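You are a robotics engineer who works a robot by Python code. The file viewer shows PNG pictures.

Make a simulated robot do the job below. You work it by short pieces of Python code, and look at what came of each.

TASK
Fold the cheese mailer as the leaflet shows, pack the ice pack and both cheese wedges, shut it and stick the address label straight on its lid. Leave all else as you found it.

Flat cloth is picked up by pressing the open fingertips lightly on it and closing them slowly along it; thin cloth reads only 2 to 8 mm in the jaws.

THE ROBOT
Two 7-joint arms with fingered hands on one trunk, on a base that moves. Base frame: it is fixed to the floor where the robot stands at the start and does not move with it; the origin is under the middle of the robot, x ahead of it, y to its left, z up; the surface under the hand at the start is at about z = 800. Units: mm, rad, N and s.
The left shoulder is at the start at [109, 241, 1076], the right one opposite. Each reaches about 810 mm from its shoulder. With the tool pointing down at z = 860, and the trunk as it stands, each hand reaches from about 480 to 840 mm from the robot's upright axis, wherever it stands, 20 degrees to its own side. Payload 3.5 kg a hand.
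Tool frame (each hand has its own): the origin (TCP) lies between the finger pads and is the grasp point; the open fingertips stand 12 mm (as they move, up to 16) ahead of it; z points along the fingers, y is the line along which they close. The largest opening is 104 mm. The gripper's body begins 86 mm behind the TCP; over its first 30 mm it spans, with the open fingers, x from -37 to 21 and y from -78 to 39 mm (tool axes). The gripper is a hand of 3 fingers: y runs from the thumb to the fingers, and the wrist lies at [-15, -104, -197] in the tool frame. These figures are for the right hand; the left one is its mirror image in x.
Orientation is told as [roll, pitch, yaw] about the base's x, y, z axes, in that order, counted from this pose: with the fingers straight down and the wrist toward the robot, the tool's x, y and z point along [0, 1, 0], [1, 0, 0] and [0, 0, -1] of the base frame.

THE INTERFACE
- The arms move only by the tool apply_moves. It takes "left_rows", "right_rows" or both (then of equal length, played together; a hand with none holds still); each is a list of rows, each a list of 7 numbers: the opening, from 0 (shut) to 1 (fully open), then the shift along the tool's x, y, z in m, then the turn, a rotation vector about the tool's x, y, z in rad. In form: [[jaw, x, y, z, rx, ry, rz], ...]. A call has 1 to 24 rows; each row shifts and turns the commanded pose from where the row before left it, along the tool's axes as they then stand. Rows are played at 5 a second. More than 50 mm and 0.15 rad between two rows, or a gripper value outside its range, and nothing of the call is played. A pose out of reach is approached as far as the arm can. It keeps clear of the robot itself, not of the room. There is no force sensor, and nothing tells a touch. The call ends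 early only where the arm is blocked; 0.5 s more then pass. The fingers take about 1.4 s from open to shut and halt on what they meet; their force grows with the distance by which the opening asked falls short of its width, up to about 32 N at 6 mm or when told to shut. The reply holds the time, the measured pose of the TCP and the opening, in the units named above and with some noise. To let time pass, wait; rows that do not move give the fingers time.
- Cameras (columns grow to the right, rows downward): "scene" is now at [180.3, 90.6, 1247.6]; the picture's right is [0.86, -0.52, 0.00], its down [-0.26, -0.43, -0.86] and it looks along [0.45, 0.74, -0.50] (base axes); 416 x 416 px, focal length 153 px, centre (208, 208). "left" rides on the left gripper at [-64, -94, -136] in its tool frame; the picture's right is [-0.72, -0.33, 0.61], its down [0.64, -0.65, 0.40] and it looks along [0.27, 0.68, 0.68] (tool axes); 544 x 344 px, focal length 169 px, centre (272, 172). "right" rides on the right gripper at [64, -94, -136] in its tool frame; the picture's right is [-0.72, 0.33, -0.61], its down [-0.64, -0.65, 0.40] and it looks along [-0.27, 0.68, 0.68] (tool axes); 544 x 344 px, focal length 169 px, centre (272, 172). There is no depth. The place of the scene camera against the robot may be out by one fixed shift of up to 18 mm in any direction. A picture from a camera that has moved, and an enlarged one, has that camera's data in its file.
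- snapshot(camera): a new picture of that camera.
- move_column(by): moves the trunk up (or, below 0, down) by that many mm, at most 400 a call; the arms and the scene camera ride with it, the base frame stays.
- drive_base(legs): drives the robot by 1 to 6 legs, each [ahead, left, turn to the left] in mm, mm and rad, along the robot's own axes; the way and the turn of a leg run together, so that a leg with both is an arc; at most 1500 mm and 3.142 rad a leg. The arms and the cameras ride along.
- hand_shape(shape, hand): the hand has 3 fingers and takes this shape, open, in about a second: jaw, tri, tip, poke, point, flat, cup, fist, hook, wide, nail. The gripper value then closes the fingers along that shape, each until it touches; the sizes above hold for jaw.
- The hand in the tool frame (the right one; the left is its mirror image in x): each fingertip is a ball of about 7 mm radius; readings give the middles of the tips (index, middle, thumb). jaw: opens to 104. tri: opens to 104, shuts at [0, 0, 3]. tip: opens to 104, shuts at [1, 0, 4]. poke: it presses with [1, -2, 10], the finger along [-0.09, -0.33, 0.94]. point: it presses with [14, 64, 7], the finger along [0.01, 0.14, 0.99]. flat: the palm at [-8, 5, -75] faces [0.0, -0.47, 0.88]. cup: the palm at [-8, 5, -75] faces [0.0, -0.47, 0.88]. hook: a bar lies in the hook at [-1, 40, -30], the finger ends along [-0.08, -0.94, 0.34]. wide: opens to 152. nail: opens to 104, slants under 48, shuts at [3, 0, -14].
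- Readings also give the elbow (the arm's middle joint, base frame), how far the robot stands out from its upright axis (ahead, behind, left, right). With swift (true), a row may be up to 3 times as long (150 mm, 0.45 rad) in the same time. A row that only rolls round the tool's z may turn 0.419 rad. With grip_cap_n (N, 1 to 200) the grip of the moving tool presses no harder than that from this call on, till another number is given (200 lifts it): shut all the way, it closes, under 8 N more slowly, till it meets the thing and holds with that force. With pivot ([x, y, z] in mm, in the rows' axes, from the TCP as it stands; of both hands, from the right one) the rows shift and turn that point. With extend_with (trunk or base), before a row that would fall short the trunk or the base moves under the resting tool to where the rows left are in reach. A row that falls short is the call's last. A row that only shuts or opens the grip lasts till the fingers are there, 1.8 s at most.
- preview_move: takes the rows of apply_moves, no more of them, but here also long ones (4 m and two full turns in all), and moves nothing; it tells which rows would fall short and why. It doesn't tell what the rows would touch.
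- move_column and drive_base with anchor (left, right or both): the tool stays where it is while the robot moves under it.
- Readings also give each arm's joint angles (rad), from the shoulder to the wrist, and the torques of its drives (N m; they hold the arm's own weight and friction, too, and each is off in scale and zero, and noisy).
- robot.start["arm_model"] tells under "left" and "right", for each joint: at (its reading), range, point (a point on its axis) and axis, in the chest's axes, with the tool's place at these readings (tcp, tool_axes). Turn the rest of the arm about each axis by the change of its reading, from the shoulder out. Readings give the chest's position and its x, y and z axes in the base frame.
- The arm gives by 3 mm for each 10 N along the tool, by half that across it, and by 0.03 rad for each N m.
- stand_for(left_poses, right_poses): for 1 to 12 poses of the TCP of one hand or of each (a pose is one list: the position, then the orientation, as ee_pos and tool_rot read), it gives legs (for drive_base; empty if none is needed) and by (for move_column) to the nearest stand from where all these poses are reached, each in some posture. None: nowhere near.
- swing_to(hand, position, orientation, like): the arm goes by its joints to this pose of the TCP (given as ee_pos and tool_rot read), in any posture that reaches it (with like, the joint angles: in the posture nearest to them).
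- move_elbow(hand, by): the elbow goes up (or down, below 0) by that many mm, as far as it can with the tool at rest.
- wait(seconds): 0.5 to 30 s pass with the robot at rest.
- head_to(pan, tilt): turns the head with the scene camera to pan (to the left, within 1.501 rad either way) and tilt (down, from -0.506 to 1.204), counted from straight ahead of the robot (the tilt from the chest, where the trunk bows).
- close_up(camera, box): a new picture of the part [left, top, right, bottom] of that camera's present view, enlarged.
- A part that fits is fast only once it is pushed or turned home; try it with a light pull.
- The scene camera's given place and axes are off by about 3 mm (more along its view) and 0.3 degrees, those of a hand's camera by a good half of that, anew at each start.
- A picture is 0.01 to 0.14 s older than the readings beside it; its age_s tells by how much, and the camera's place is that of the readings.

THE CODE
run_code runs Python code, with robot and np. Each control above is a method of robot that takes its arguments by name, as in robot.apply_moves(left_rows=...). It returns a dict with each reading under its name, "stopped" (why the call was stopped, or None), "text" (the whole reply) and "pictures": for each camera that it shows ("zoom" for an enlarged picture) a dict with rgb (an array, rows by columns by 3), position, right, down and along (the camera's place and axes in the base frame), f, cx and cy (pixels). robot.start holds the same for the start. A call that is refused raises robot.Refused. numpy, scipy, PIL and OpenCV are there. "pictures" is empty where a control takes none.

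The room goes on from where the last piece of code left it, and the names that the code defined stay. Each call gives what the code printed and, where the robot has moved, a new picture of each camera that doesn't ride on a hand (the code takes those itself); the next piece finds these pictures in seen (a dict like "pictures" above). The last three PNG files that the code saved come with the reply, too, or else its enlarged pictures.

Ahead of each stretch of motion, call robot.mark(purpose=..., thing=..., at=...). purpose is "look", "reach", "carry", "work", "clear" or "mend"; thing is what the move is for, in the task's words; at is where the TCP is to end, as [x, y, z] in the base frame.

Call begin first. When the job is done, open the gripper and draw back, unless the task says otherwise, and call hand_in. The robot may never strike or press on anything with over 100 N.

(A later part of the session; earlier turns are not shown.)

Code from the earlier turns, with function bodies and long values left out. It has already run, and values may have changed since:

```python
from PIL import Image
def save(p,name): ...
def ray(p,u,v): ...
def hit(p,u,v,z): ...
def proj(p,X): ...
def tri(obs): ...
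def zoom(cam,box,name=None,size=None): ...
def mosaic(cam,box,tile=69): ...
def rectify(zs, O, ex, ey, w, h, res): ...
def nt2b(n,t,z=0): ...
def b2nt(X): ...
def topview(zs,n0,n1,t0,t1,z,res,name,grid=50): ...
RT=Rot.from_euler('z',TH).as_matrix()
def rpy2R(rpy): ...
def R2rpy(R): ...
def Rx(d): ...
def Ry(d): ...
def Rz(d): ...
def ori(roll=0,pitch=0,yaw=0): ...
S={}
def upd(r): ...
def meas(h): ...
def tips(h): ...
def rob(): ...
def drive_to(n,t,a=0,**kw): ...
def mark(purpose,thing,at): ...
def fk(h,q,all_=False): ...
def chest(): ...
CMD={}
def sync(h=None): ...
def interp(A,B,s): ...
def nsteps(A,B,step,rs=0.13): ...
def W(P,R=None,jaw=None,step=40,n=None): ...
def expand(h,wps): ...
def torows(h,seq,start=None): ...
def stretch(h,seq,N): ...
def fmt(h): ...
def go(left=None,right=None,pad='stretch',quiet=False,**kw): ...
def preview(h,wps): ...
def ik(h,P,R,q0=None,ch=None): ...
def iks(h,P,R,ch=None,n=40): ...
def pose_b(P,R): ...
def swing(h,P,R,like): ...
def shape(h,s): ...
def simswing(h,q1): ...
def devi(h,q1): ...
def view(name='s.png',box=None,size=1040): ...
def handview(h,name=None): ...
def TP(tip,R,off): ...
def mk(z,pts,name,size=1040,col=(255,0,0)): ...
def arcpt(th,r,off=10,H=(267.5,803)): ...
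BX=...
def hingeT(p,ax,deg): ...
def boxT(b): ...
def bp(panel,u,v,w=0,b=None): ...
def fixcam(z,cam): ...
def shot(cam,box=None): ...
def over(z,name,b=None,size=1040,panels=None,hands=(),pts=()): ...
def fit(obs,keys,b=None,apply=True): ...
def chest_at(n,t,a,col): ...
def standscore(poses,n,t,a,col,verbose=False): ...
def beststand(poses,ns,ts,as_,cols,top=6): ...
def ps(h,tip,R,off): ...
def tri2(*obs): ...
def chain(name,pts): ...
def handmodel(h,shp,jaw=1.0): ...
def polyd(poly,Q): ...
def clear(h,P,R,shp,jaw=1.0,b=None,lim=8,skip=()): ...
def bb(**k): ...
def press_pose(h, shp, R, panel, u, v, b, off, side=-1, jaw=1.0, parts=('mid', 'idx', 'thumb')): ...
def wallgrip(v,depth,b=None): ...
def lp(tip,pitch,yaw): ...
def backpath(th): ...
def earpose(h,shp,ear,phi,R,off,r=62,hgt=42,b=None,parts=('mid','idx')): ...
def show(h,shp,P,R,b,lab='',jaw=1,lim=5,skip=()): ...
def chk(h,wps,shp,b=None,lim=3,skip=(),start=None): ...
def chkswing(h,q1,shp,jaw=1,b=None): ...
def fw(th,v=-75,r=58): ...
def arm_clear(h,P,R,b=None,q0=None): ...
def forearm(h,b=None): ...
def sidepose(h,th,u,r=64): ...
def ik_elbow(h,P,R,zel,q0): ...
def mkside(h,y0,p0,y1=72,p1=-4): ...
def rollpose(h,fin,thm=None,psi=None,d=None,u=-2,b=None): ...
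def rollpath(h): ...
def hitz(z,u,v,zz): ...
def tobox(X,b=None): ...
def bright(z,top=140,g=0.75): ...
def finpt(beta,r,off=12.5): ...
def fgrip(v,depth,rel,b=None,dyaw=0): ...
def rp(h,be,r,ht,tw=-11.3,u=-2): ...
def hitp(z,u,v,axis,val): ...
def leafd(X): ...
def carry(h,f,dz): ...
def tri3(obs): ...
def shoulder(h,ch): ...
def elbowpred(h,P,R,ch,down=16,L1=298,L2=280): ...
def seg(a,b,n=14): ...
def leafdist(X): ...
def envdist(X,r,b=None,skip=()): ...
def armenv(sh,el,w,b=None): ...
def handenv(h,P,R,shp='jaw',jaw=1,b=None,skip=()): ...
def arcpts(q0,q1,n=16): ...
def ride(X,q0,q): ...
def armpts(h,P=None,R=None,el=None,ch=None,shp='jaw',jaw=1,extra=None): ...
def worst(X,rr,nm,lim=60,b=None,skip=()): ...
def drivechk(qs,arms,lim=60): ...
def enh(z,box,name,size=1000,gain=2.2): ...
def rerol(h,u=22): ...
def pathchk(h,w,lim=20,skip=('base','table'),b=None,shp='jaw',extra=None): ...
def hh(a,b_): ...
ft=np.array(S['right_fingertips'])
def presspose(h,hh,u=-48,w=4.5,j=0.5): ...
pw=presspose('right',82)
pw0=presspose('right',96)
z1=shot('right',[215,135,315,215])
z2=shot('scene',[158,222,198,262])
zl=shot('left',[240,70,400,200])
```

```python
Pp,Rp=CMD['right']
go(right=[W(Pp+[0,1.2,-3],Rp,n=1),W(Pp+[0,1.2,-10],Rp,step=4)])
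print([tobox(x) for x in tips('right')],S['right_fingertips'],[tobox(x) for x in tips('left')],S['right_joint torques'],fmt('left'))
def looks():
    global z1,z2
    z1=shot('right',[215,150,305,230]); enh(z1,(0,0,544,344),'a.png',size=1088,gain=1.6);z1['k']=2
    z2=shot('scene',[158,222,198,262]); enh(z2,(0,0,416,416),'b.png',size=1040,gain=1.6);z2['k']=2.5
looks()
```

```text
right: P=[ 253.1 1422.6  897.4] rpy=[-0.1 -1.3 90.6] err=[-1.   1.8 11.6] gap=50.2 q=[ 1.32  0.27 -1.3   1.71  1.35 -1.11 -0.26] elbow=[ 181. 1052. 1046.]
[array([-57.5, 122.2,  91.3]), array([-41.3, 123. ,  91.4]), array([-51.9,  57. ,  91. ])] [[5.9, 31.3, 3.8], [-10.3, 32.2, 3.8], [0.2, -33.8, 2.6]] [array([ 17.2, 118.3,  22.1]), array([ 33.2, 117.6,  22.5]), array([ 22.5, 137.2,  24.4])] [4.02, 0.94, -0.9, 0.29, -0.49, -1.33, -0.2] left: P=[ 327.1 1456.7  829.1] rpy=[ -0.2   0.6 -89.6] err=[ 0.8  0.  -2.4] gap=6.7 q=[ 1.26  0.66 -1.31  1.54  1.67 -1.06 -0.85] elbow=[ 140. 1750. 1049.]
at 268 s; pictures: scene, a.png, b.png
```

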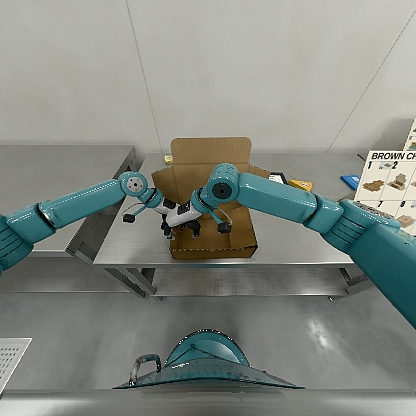

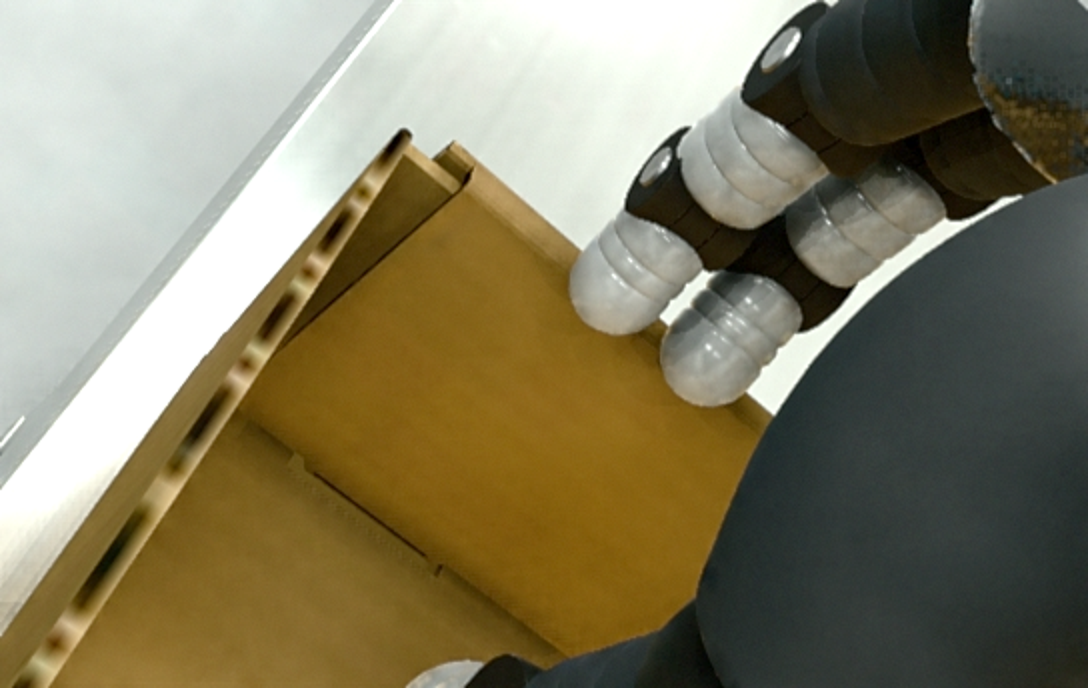

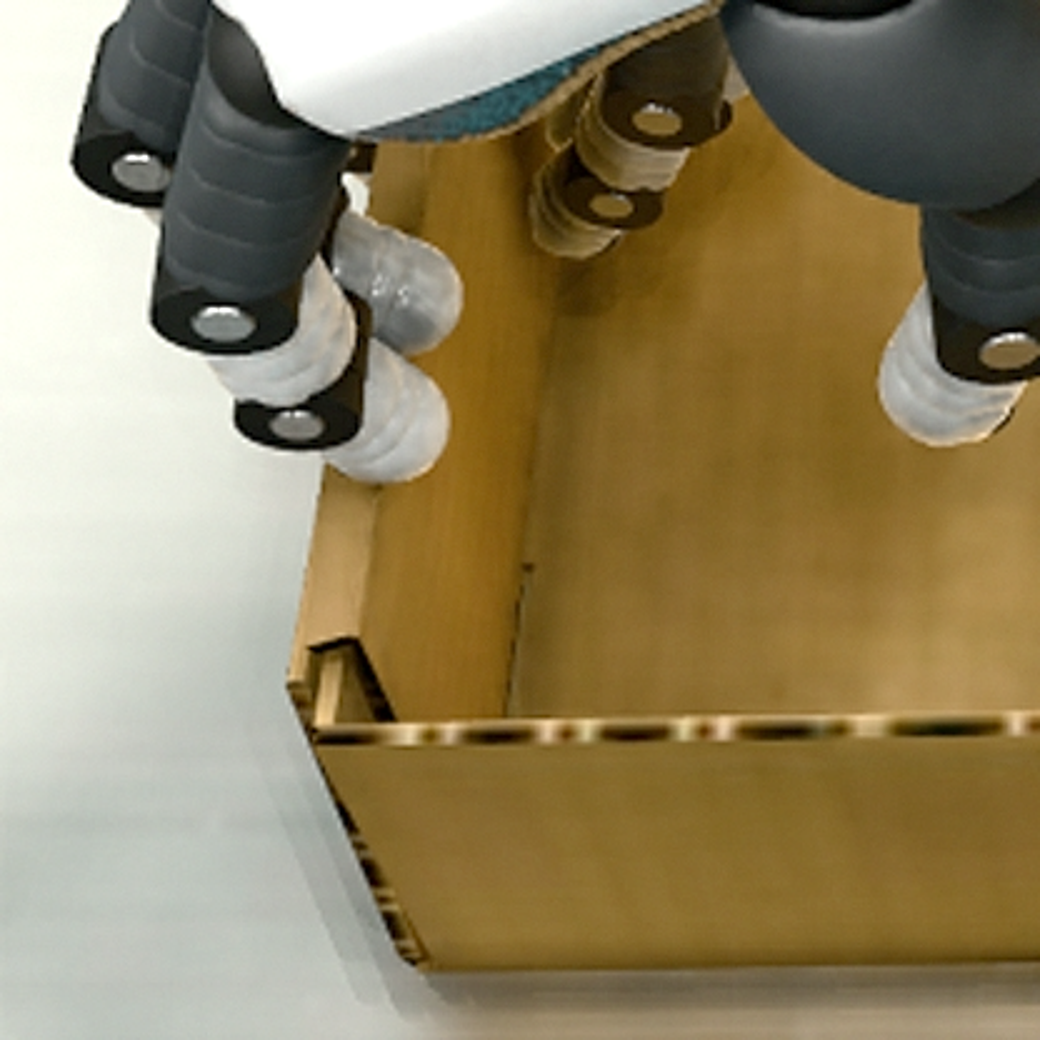

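```python
def force(h,dtau,pt=None):
    c,Rc=chest();p_,r_,pts,ax=fk(h,np.array(S[h+'_joint angles']),True);X=meas(h)[0] if pt is None else pt
    J=np.array([np.cross(Rc@a,(X-(c+Rc@q))/1000) for q,a in zip(pts,ax)]);F,res,_,_=np.linalg.lstsq(J,np.array(dtau),rcond=None);return F.round(1),(J@F-dtau).round(2)
tau0=np.array([7.91,-0.04,2.92,2.75,0.1,0.21,0.03])
print(force('right',np.array(S['right_joint torques'])-tau0,tips('right')[:2].mean(0)))
zt=shot('right',[228,192,272,228]);a=zt['rgb'].astype(float);g=a.mean(2);lo,hi=np.percentile(g,[1,99])
Image.fromarray(np.clip((a-lo*.6)/(hi-lo*.6)*200,0,255).astype(np.uint8)).resize((1088,688),Image.BICUBIC).save('a.png');zt['k']=2
zu=shot('scene',[172,238,186,252]);a=zu['rgb'].astype(float);g=a.mean(2);lo,hi=np.percentile(g,[1,99])
Image.fromarray(np.clip((a-lo*.6)/(hi-lo*.6)*200,0,255).astype(np.uint8)).resize((832,832),Image.BICUBIC).save('b.png');zu['k']=2
zv=shot('right',[250,290,330,344]);a=zv['rgb'].astype(float);print(tobox(RT.T@np.array(zt['position'])))
```

```text
(array([  1.8,   2.4, -12. ]), array([ 0.19,  0.23, -0.38,  0.39, -0.24,  0.51,  0.13]))
[-115.3   -6.6  226.1]
at 268 s; pictures: a.png, b.png
```

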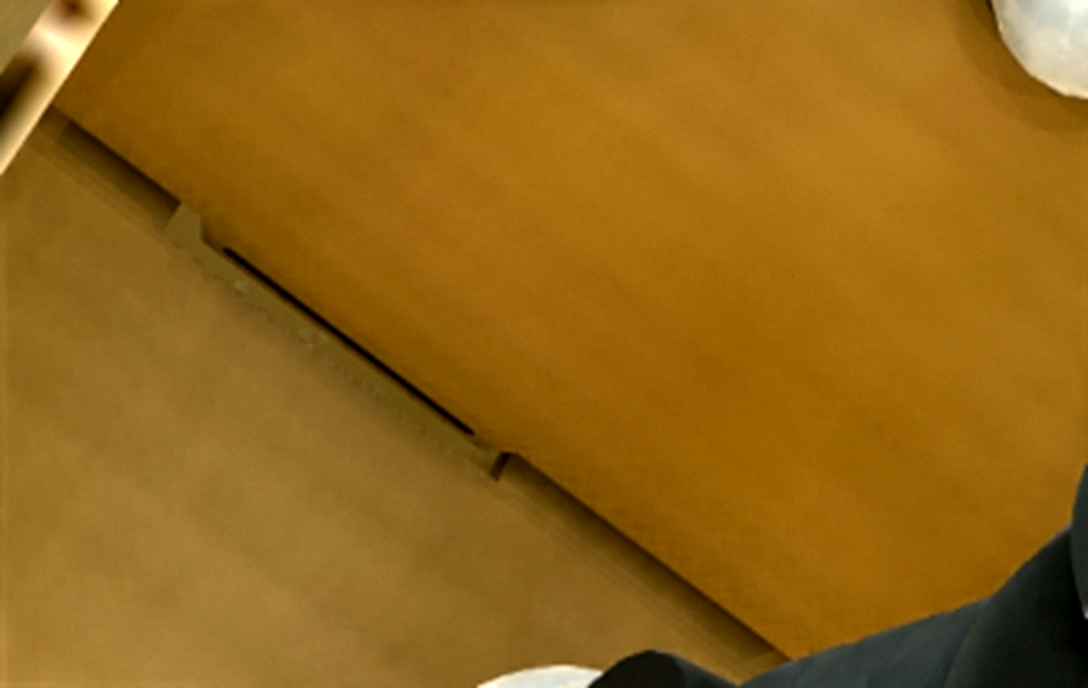

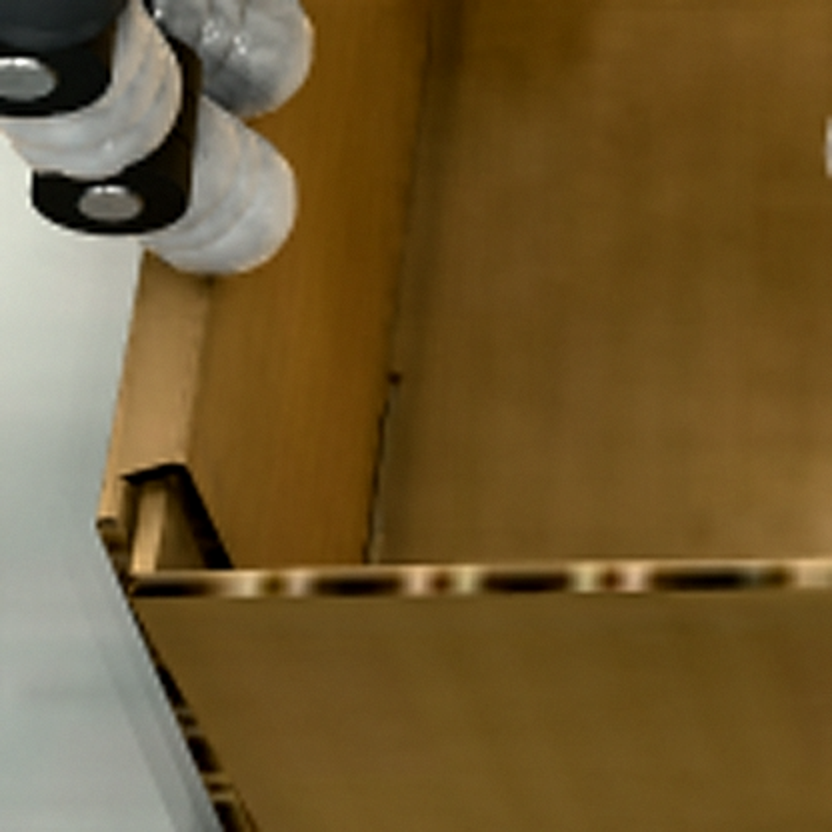

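```python
def tabshot():
    global zt,zu
    zt=shot('right',[222,160,290,228]);a=zt['rgb'].astype(float);g=a.mean(2)
    Image.fromarray(np.clip(a*1.9,0,255).astype(np.uint8)).resize((1088,688),Image.BICUBIC).save('a.png');zt['k']=2
    zu=shot('scene',[166,236,192,262]);a=zu['rgb'].astype(float)
    Image.fromarray(np.clip(a*1.7,0,255).astype(np.uint8)).resize((832,832),Image.BICUBIC).save('b.png');zu['k']=2
for d in(17,24):
    go(right=[W(Pp+[0,1.2,-d],Rp,step=4)])
    T=tips('right');F=force('right',np.array(S['right_joint torques'])-tau0,T[:2].mean(0))[0];print(tobox(T[0]),tobox(T[1]),F,S['right_fingertips'])
    if tobox(T[0])[2]<84: break
tabshot();print(fmt('left'))
```

```text
right: P=[ 254.  1424.1  894.6] rpy=[-0.1 -2.3 90.6] err=[-0.   3.2 15.8] gap=53.4 q=[ 1.31  0.28 -1.3   1.71  1.35 -1.1  -0.27] elbow=[ 184. 1051. 1044.]
[-56.7 127.9  89.5] [-39.8 127.4  88.8] [  4.1   3.9 -18.6] [[6.1, 35.5, 3.6], [-10.8, 35.0, 4.2], [0.2, -33.8, 2.6]]
right: P=[ 253.1 1425.2  891.3] rpy=[ 0.1 -3.4 90.9] err=[-1.   4.4 19.5] gap=52.3 q=[ 1.3   0.28 -1.29  1.7   1.36 -1.08 -0.29] elbow=[ 180. 1049. 1039.]
[-57.8 129.1  87.5] [-40.3 127.   86.2] [  6.    3.  -25.9] [[6.1, 35.6, 2.9], [-11.4, 33.4, 4.1], [0.2, -33.8, 2.6]]
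left: P=[ 326.2 1458.5  829.1] rpy=[ -0.1   0.7 -89.6] err=[-0.1  1.9 -2.4] gap=6.6 q=[ 1.26  0.66 -1.31  1.54  1.67 -1.06 -0.85] elbow=[ 140. 1750. 1049.]
at 270 s; pictures: scene, a.png, b.png
```

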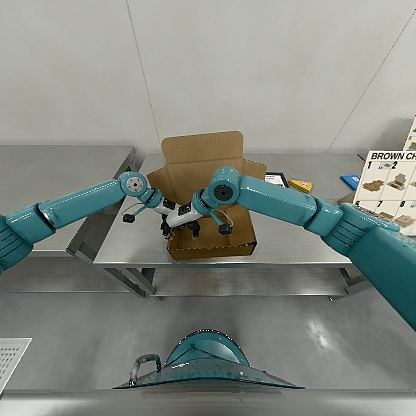

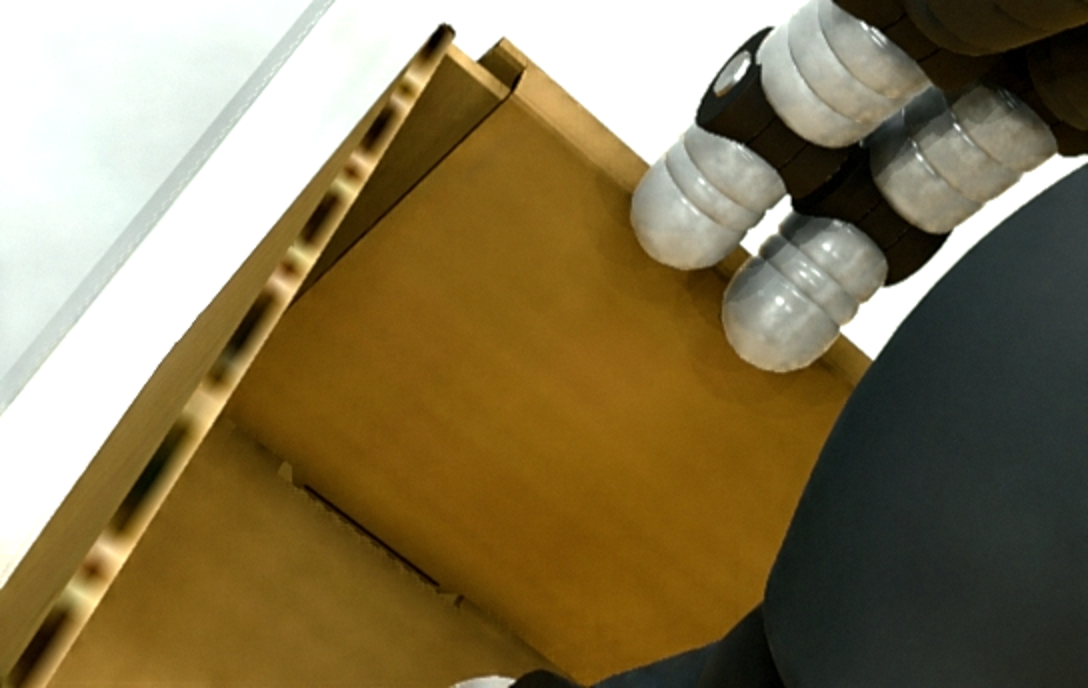

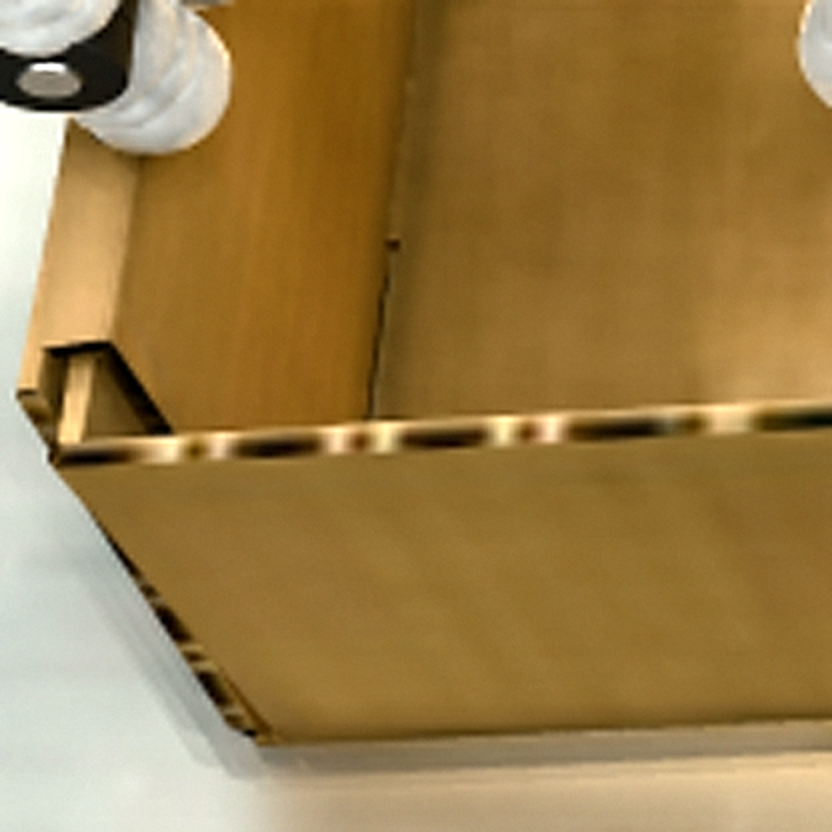

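```python
go(right=[W(Pp+[0,-5.5,-24],Rp,n=3),W(Pp+[0,-6.5,-29],Rp,n=2)])
T=tips('right');F=force('right',np.array(S['right_joint torques'])-tau0,T[:2].mean(0))[0];print(tobox(T[0]),tobox(T[1]),F,S['right_fingertips'])
tabshot();print(fmt('left'))
z2=shot('scene',[150,170,270,290]); over(z2,'c.png',b=bb(sL=90,kL=90,iL=90),size=960,panels=('base','sL','back','front'))
```

```text
right: P=[ 254.7 1418.2  890.9] rpy=[-0.1 -4.  90.7] err=[ 0.6  5.  24.1] gap=52.3 q=[ 1.29  0.31 -1.29  1.73  1.36 -1.07 -0.3 ] elbow=[ 178. 1040. 1040.]
[-56.2 119.7  86.9] [-38.7 119.9  86.1] [  4.1   2.3 -28.7] [[6.1, 33.2, 3.3], [-11.4, 33.4, 4.1], [0.2, -33.8, 2.6]]
left: P=[ 326.5 1457.8  828.5] rpy=[ -0.1   0.7 -89.6] err=[ 0.2  1.2 -3. ] gap=6.7 q=[ 1.26  0.66 -1.31  1.54  1.67 -1.06 -0.85] elbow=[ 140. 1750. 1049.]
at 271 s; pictures: scene, a.png, b.png, c.png
```

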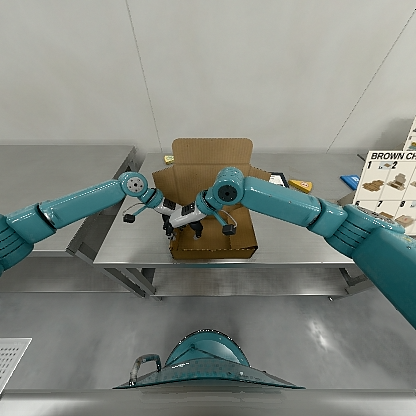

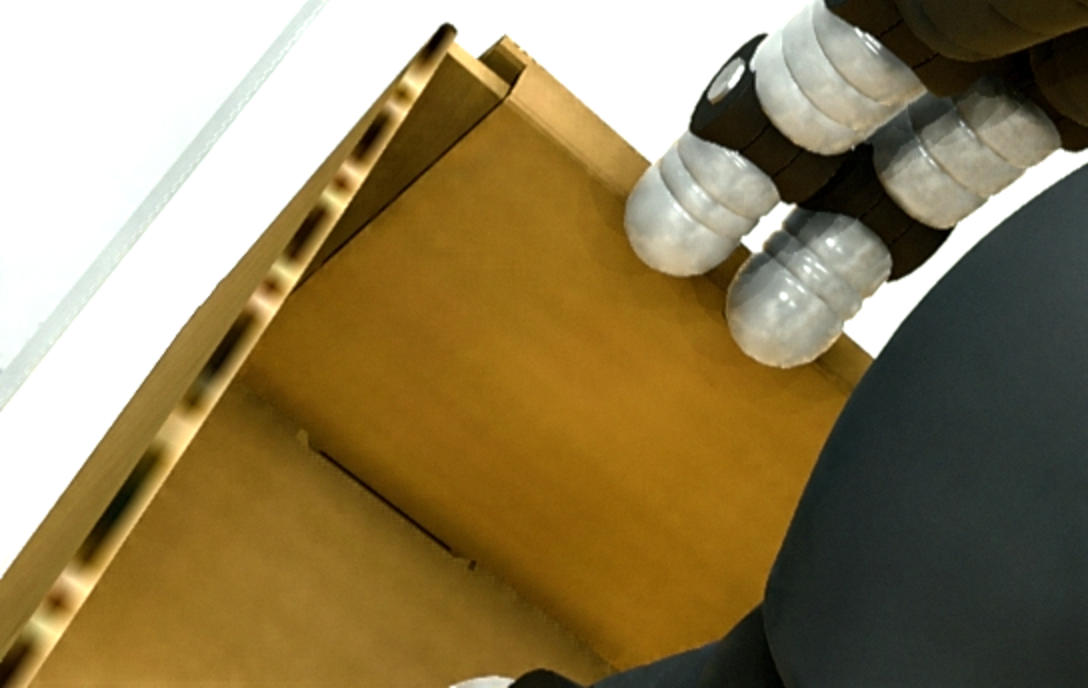

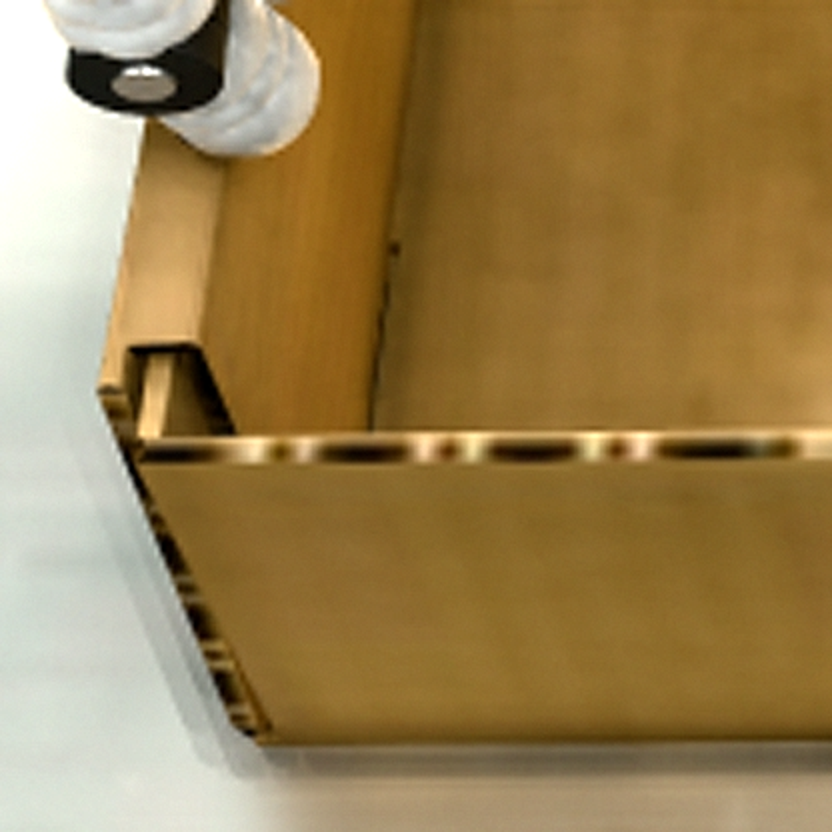

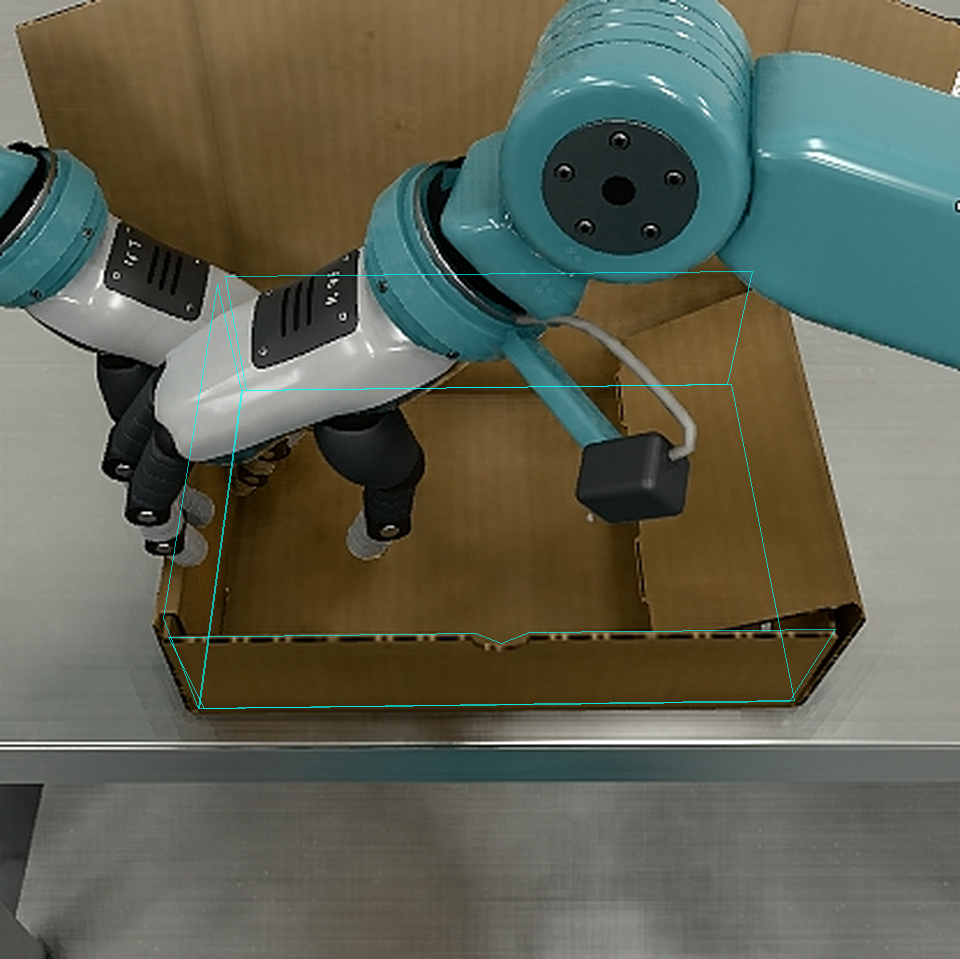

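```python
mark('clear','left side wall of the cheese mailer',Pp+[0,-5,14])
go(left=[W(None,None,jaw=0.3,n=1)],grip_cap_n=200)
tabshot();Image.open('a.png').save('c.png')
go(right=[W(Pp+[0,-3,-8],Rp,step=8),W(Pp+[0,-3,14],Rp,step=12)])
tabshot()
```

```text
left: P=[ 326.9 1455.9  829.2] rpy=[ -0.1   0.5 -89.6] err=[ 0.6 -0.7 -2.3] gap=31.9 q=[ 1.26  0.66 -1.31  1.55  1.67 -1.06 -0.84] elbow=[ 140. 1750. 1049.]
right: P=[ 252.3 1419.   911. ] rpy=[ 0.   0.1 90.8] err=[-1.8  2.3  1.2] gap=51.3 q=[ 1.35  0.27 -1.28  1.73  1.37 -1.17 -0.23] elbow=[ 186. 1053. 1057.]
at 274 s; pictures: scene, c.png, a.png, b.png
```

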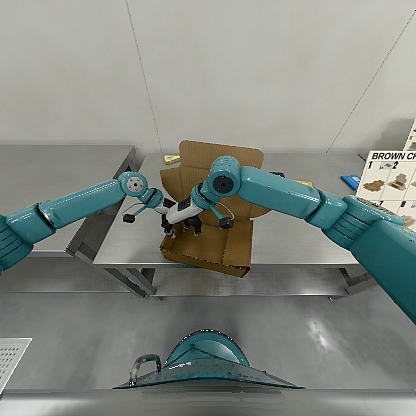

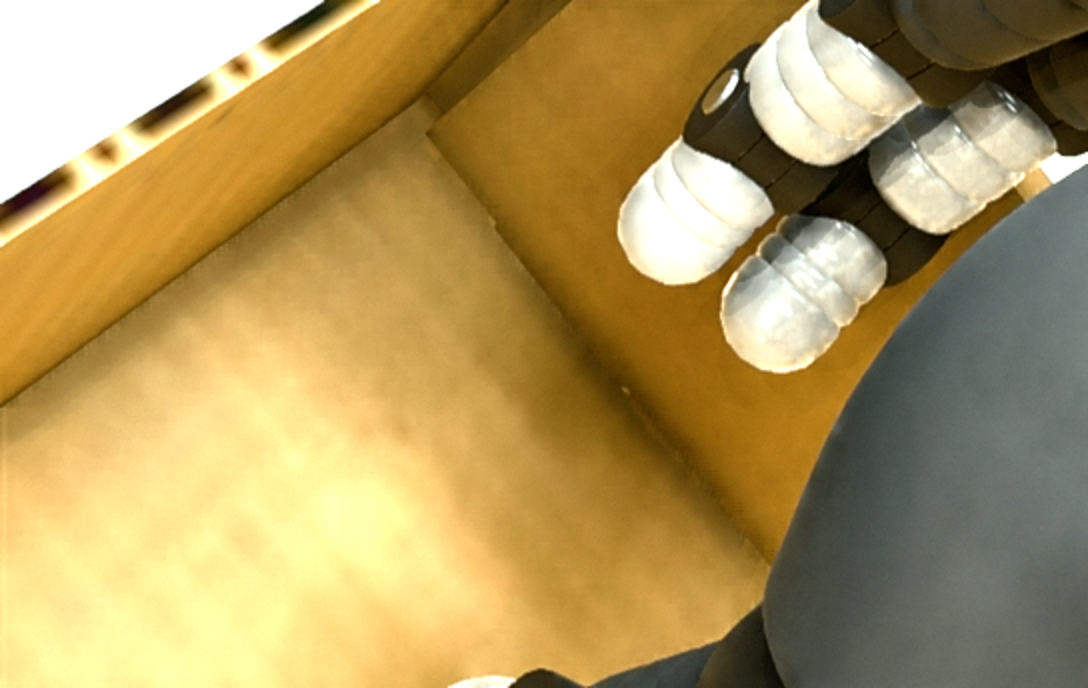

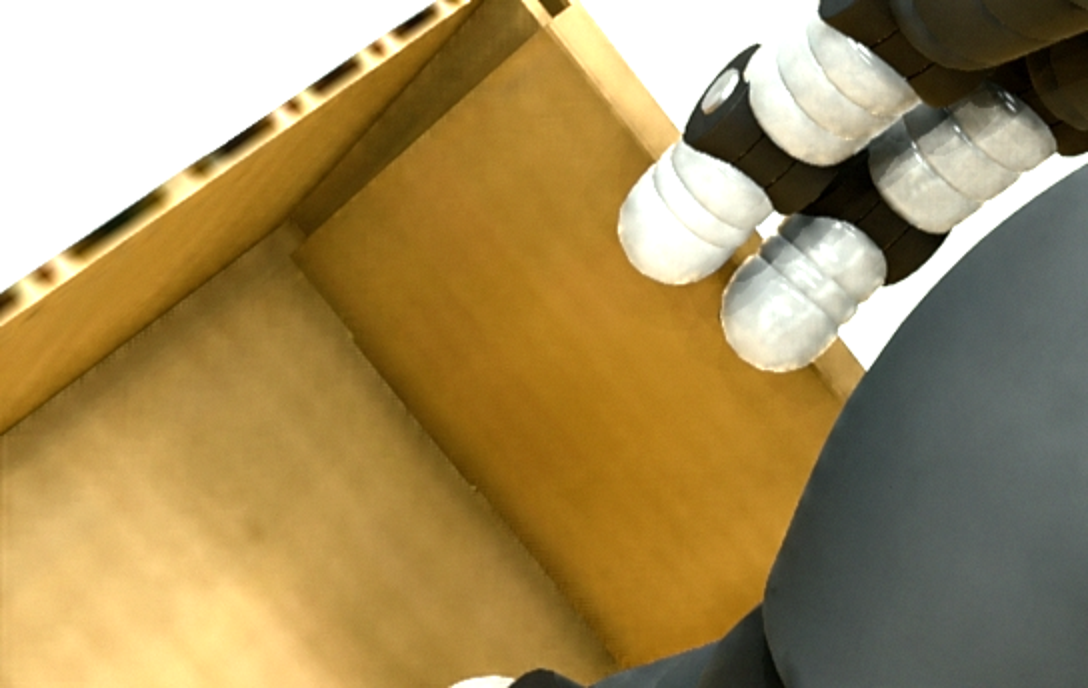

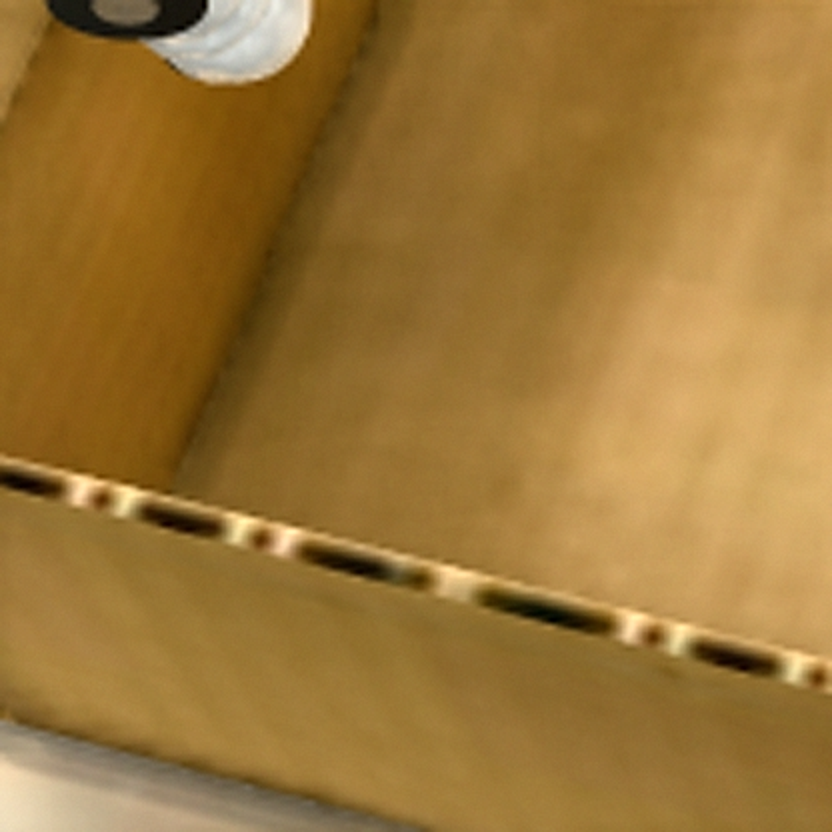

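```python
z2=shot('scene',[150,170,280,300]); over(z2,'a.png',size=1040,panels=(),hands=('left','right'))
zl=shot('left'); over(zl,'b.png',size=1088,panels=(),hands=('left','right'))
zr=shot('right'); over(zr,'c.png',size=1088,panels=(),hands=('left','right'))
print(tips('left').round(),tips('right').round(),fmt('left'))
```

```text
[[ 321. 1433.  825.]
 [ 338. 1433.  825.]
 [ 326. 1480.  825.]] [[ 246. 1452.  907.]
 [ 263. 1453.  907.]
 [ 253. 1385.  908.]] left: P=[ 326.9 1456.   828.9] rpy=[ -0.1   0.5 -89.6] err=[ 0.6 -0.6 -2.6] gap=31.5 q=[ 1.26  0.66 -1.31  1.55  1.67 -1.06 -0.84] elbow=[ 140. 1750. 1049.]
at 274 s; pictures: a.png, b.png, c.png
```

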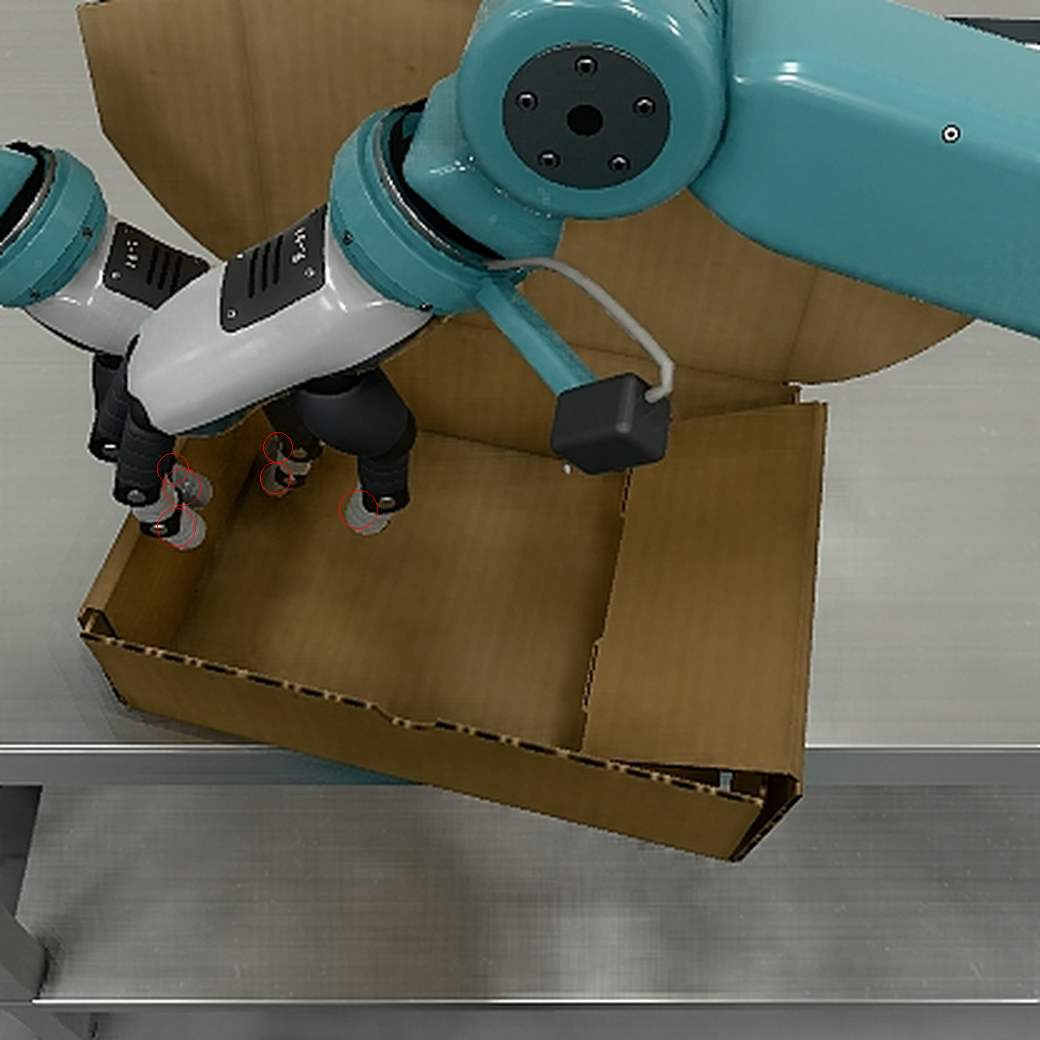

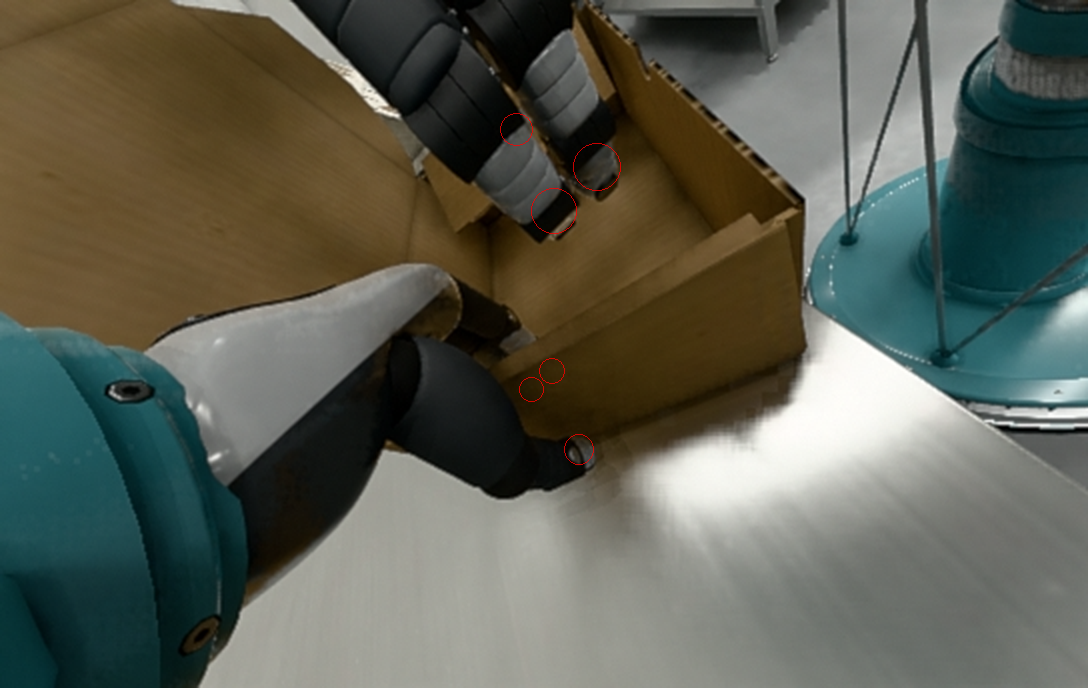

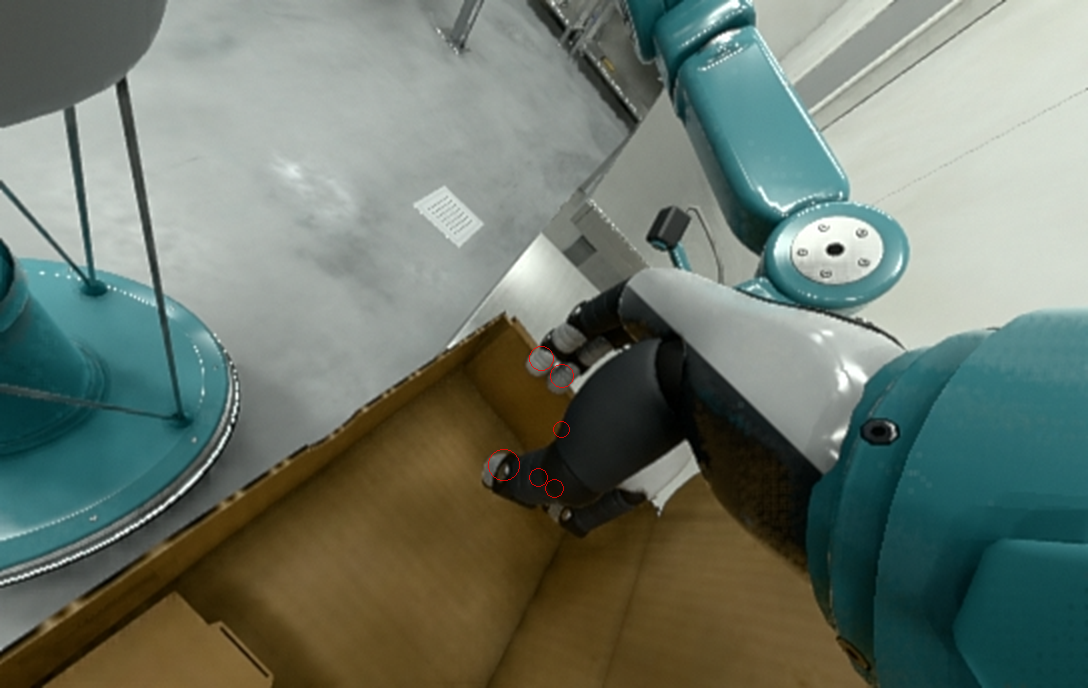

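```python
BX.update(sL=90,kL=90,iL=90,yaw=-15,n=285,t=1337)
obs=[(z2,'front',(-163,123),(84,634)),(z2,'front',(-163,-123),(762,802)),(z2,'base',(-85.5,123),(130,707)),(z2,'base',(-85.5,-123),(735,860)),(z2,'back',(163,-123),(799,385)),
(z2,'sR',(84,-205.5),(825,403)),(z2,'sR',(-84,-205.5),(799,795)),(z2,'iR',(77,-292),(633,427)),(z2,'dL',(294,186),(79,8)),(zr,'back',(163,123),(657,516)),(zl,'back',(163,-123),(421,174))]
obs=[o for o in obs if o[1]!='iR']
fit(obs,['n','t','yaw','front','back','lid','sR'])
print([tobox(x) for x in tips('left')],[tobox(x) for x in tips('right')],worst(*armpts('right',jaw=.5),lim=40),worst(*armpts('left',jaw=.3),lim=30))
over(z2,'a.png',size=1040)
```

```text
{'n': 273.2, 't': 1342.7, 'yaw': -14.5, 'front': 85.1, 'back': 84.4, 'lid': 1.5, 'sR': 83.9} resid mm [ 1.4 -0.1 -0.   0.7  2.8  0.7 -3.5  1.1  1.2  0.   0.9 -0.  -0.6 -1.1
  1.3  1.2  1.6 -2.6  0.9  2.1]
[array([24. , 99. , 21.8]), array([ 40.2, 103.8,  21.9]), array([ 16.7, 146.5,  22.2])] [array([-54. ,  98.8, 104. ]), array([-37.1, 103.9, 103.9]), array([-30.6,  36. , 105.4])] {'mid/sL': 27, 'idx/front': 39, 'idx/sL': 30} {'palm/sL': 27, 'mid/base': 16, 'mid/sL': 16, 'mid/table': 18, 'idx/base': 16, 'idx/sL': 20, 'idx/table': 18, 'thumb/base': 25, 'thumb/sL': 11, 'thumb/table': 19}
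at 274 s; pictures: a.png
```

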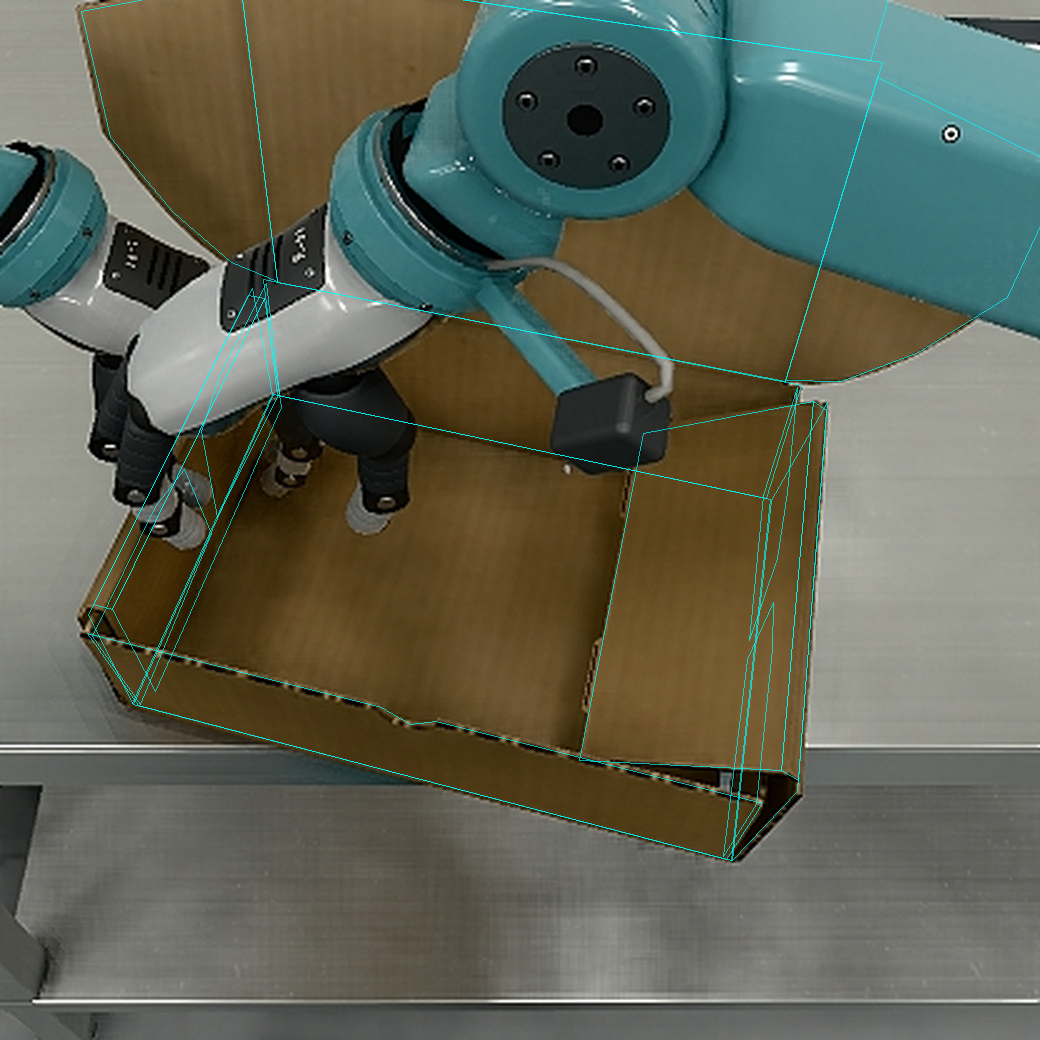

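```python
b0=bb(n=305.8,t=1332.5,yaw=0.7)
hov=rollpose('right',(58,128),(-26,120),u=5,b=b0)
mark('mend','right inner side panel of the cheese mailer',hov['P'])
Pr,Rr=CMD['right']
w=[W(Pr+[0,-50,14],Rr),W((262,1290,935),ori(yaw=90),jaw=0.62)]
pathchk('right',w,lim=30)
go(right=w,quiet=True)
go(left=[W(None,None,jaw=0.0,n=1)],grip_cap_n=22)
z2=shot('scene',[150,170,280,300]); over(z2,'a.png',b=b0,size=1040,panels=('base','front','back','sR','lid'))
```

```text
right 4 {}
right every row is in reach
right fingertips at the last pose, as now bent (base frame): [[-133.0, 1341.0, 932.0], [-117.0, 1346.0, 932.0], [-108.0, 1279.0, 933.0]]
left: P=[ 327.  1456.7  828.8] rpy=[ -0.1   0.5 -89.6] err=[ 0.7  0.1 -2.7] gap=8.5 q=[ 1.27  0.66 -1.31  1.55  1.67 -1.06 -0.84] elbow=[ 140. 1750. 1049.]
at 277 s; pictures: scene, a.png
```

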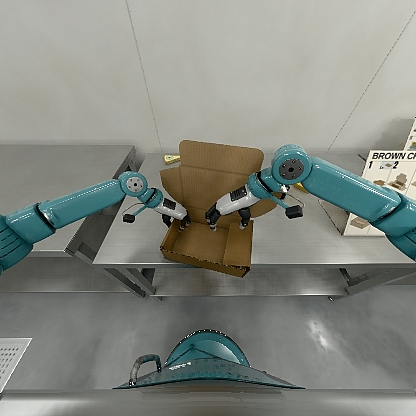

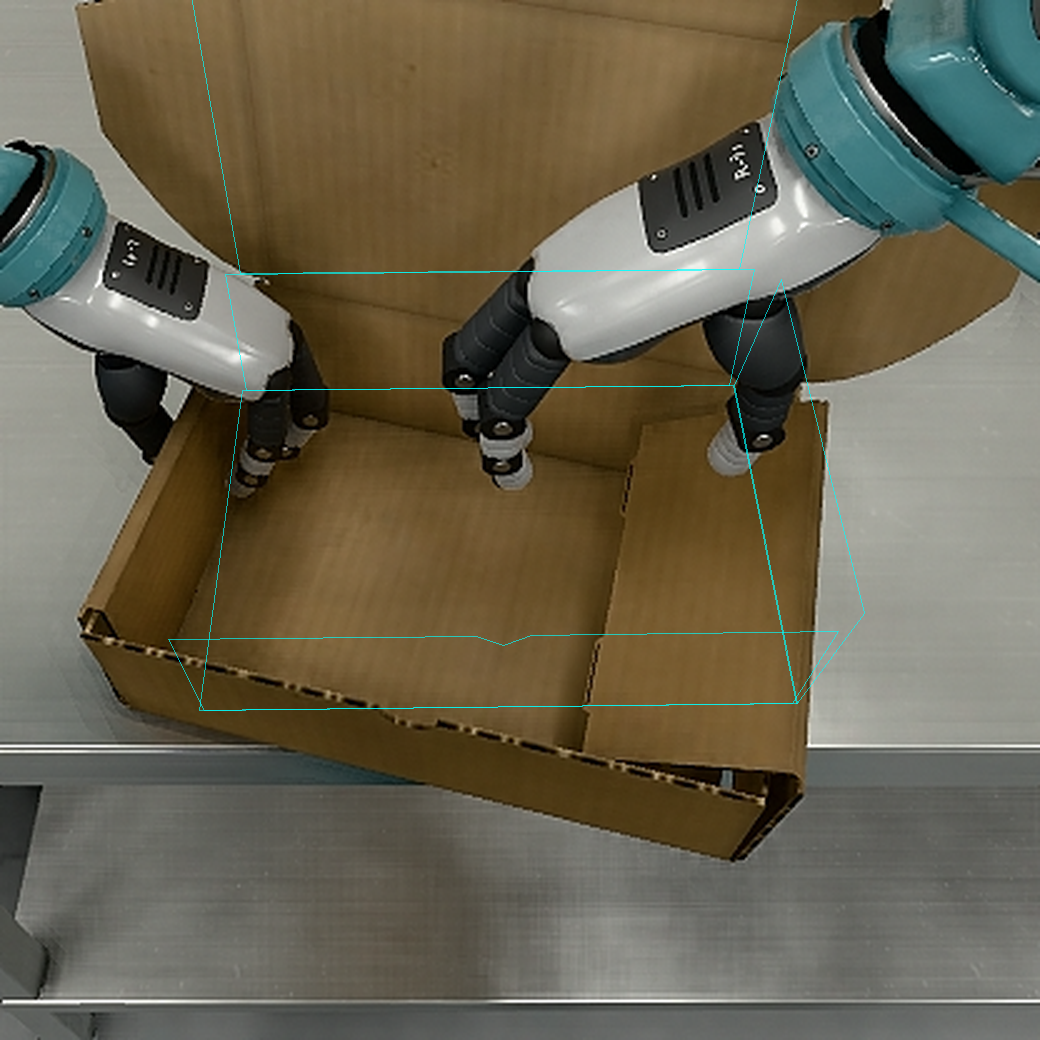

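```python
def rerolR(h,u=22):
    return [rollpose(h,(54,116),(-26,106),u=u),rollpose(h,(54,78),(-25,56),u=u),rollpose(h,(53,63),(-15,46),u=u),rp(h,135,56,41,u=u),rp(h,150,58,34,u=u),rp(h,165,60,26,u=u),dict(rollpose(h,(13.5,24),(-11.3,24),u=u),jaw=0.0)]
wr=rerolR('right');wr[0]['step']=30;wr[1]['step']=20
pathchk('right',wr,lim=25)
go(right=wr[:6],grip_cap_n=200)
e=meas('right')[0]-CMD['right'][0];print([tobox(x) for x in tips('right')])
if e[2]<6:
    go(right=wr[6:],quiet=True);go(right=[W(None,None,jaw=0.0,n=1)])
    print([tobox(x) for x in tips('right')],fmt('left'))
z2=shot('scene',[150,170,280,300]); over(z2,'a.png',b=bb(sR=90,kR=80,iR=100),size=1040,panels=('base','front','back','sR','lid'))
```

```text
right 12 {'thumb/sR': (-5, 11), 'mid/sR': (6, 11), 'idx/sR': (6, 11)}
right every row is in reach
right fingertips at the last pose, as now bent (base frame): [[-103.0, 1281.0, 829.0], [-86.0, 1281.0, 829.0], [-94.0, 1202.0, 830.0]]
right: P=[ 265.2 1225.4  835.2] rpy=[-0.2  1.  75.5] err=[-0.2  0.8  1. ] gap=41.5 q=[ 1.11  0.86 -1.22  1.97  1.34 -1.   -0.34] elbow=[  90.  896. 1038.]
[array([ 15.5, -90.7,  28.1]), array([ 32.3, -88.1,  27.8]), array([  21.8, -144.7,   29.7])]
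right: P=[ 263.9 1216.9  832.3] rpy=[-0.1  0.3 75.6] err=[ 0.4 -0.3  0.8] gap=13.9 q=[ 1.09  0.88 -1.21  1.98  1.36 -0.97 -0.37] elbow=[  80.  889. 1039.]
[array([  17.5, -115.4,   25.8]), array([  33.9, -113.4,   27.2]), array([  21.8, -135.1,   28.8])] left: P=[ 328.2 1456.9  827.5] rpy=[ -0.2   0.5 -89.6] err=[ 1.9  0.2 -4. ] gap=5.4 q=[ 1.26  0.66 -1.31  1.55  1.67 -1.06 -0.84] elbow=[ 140. 1750. 1049.]
at 281 s; pictures: scene, a.png
```

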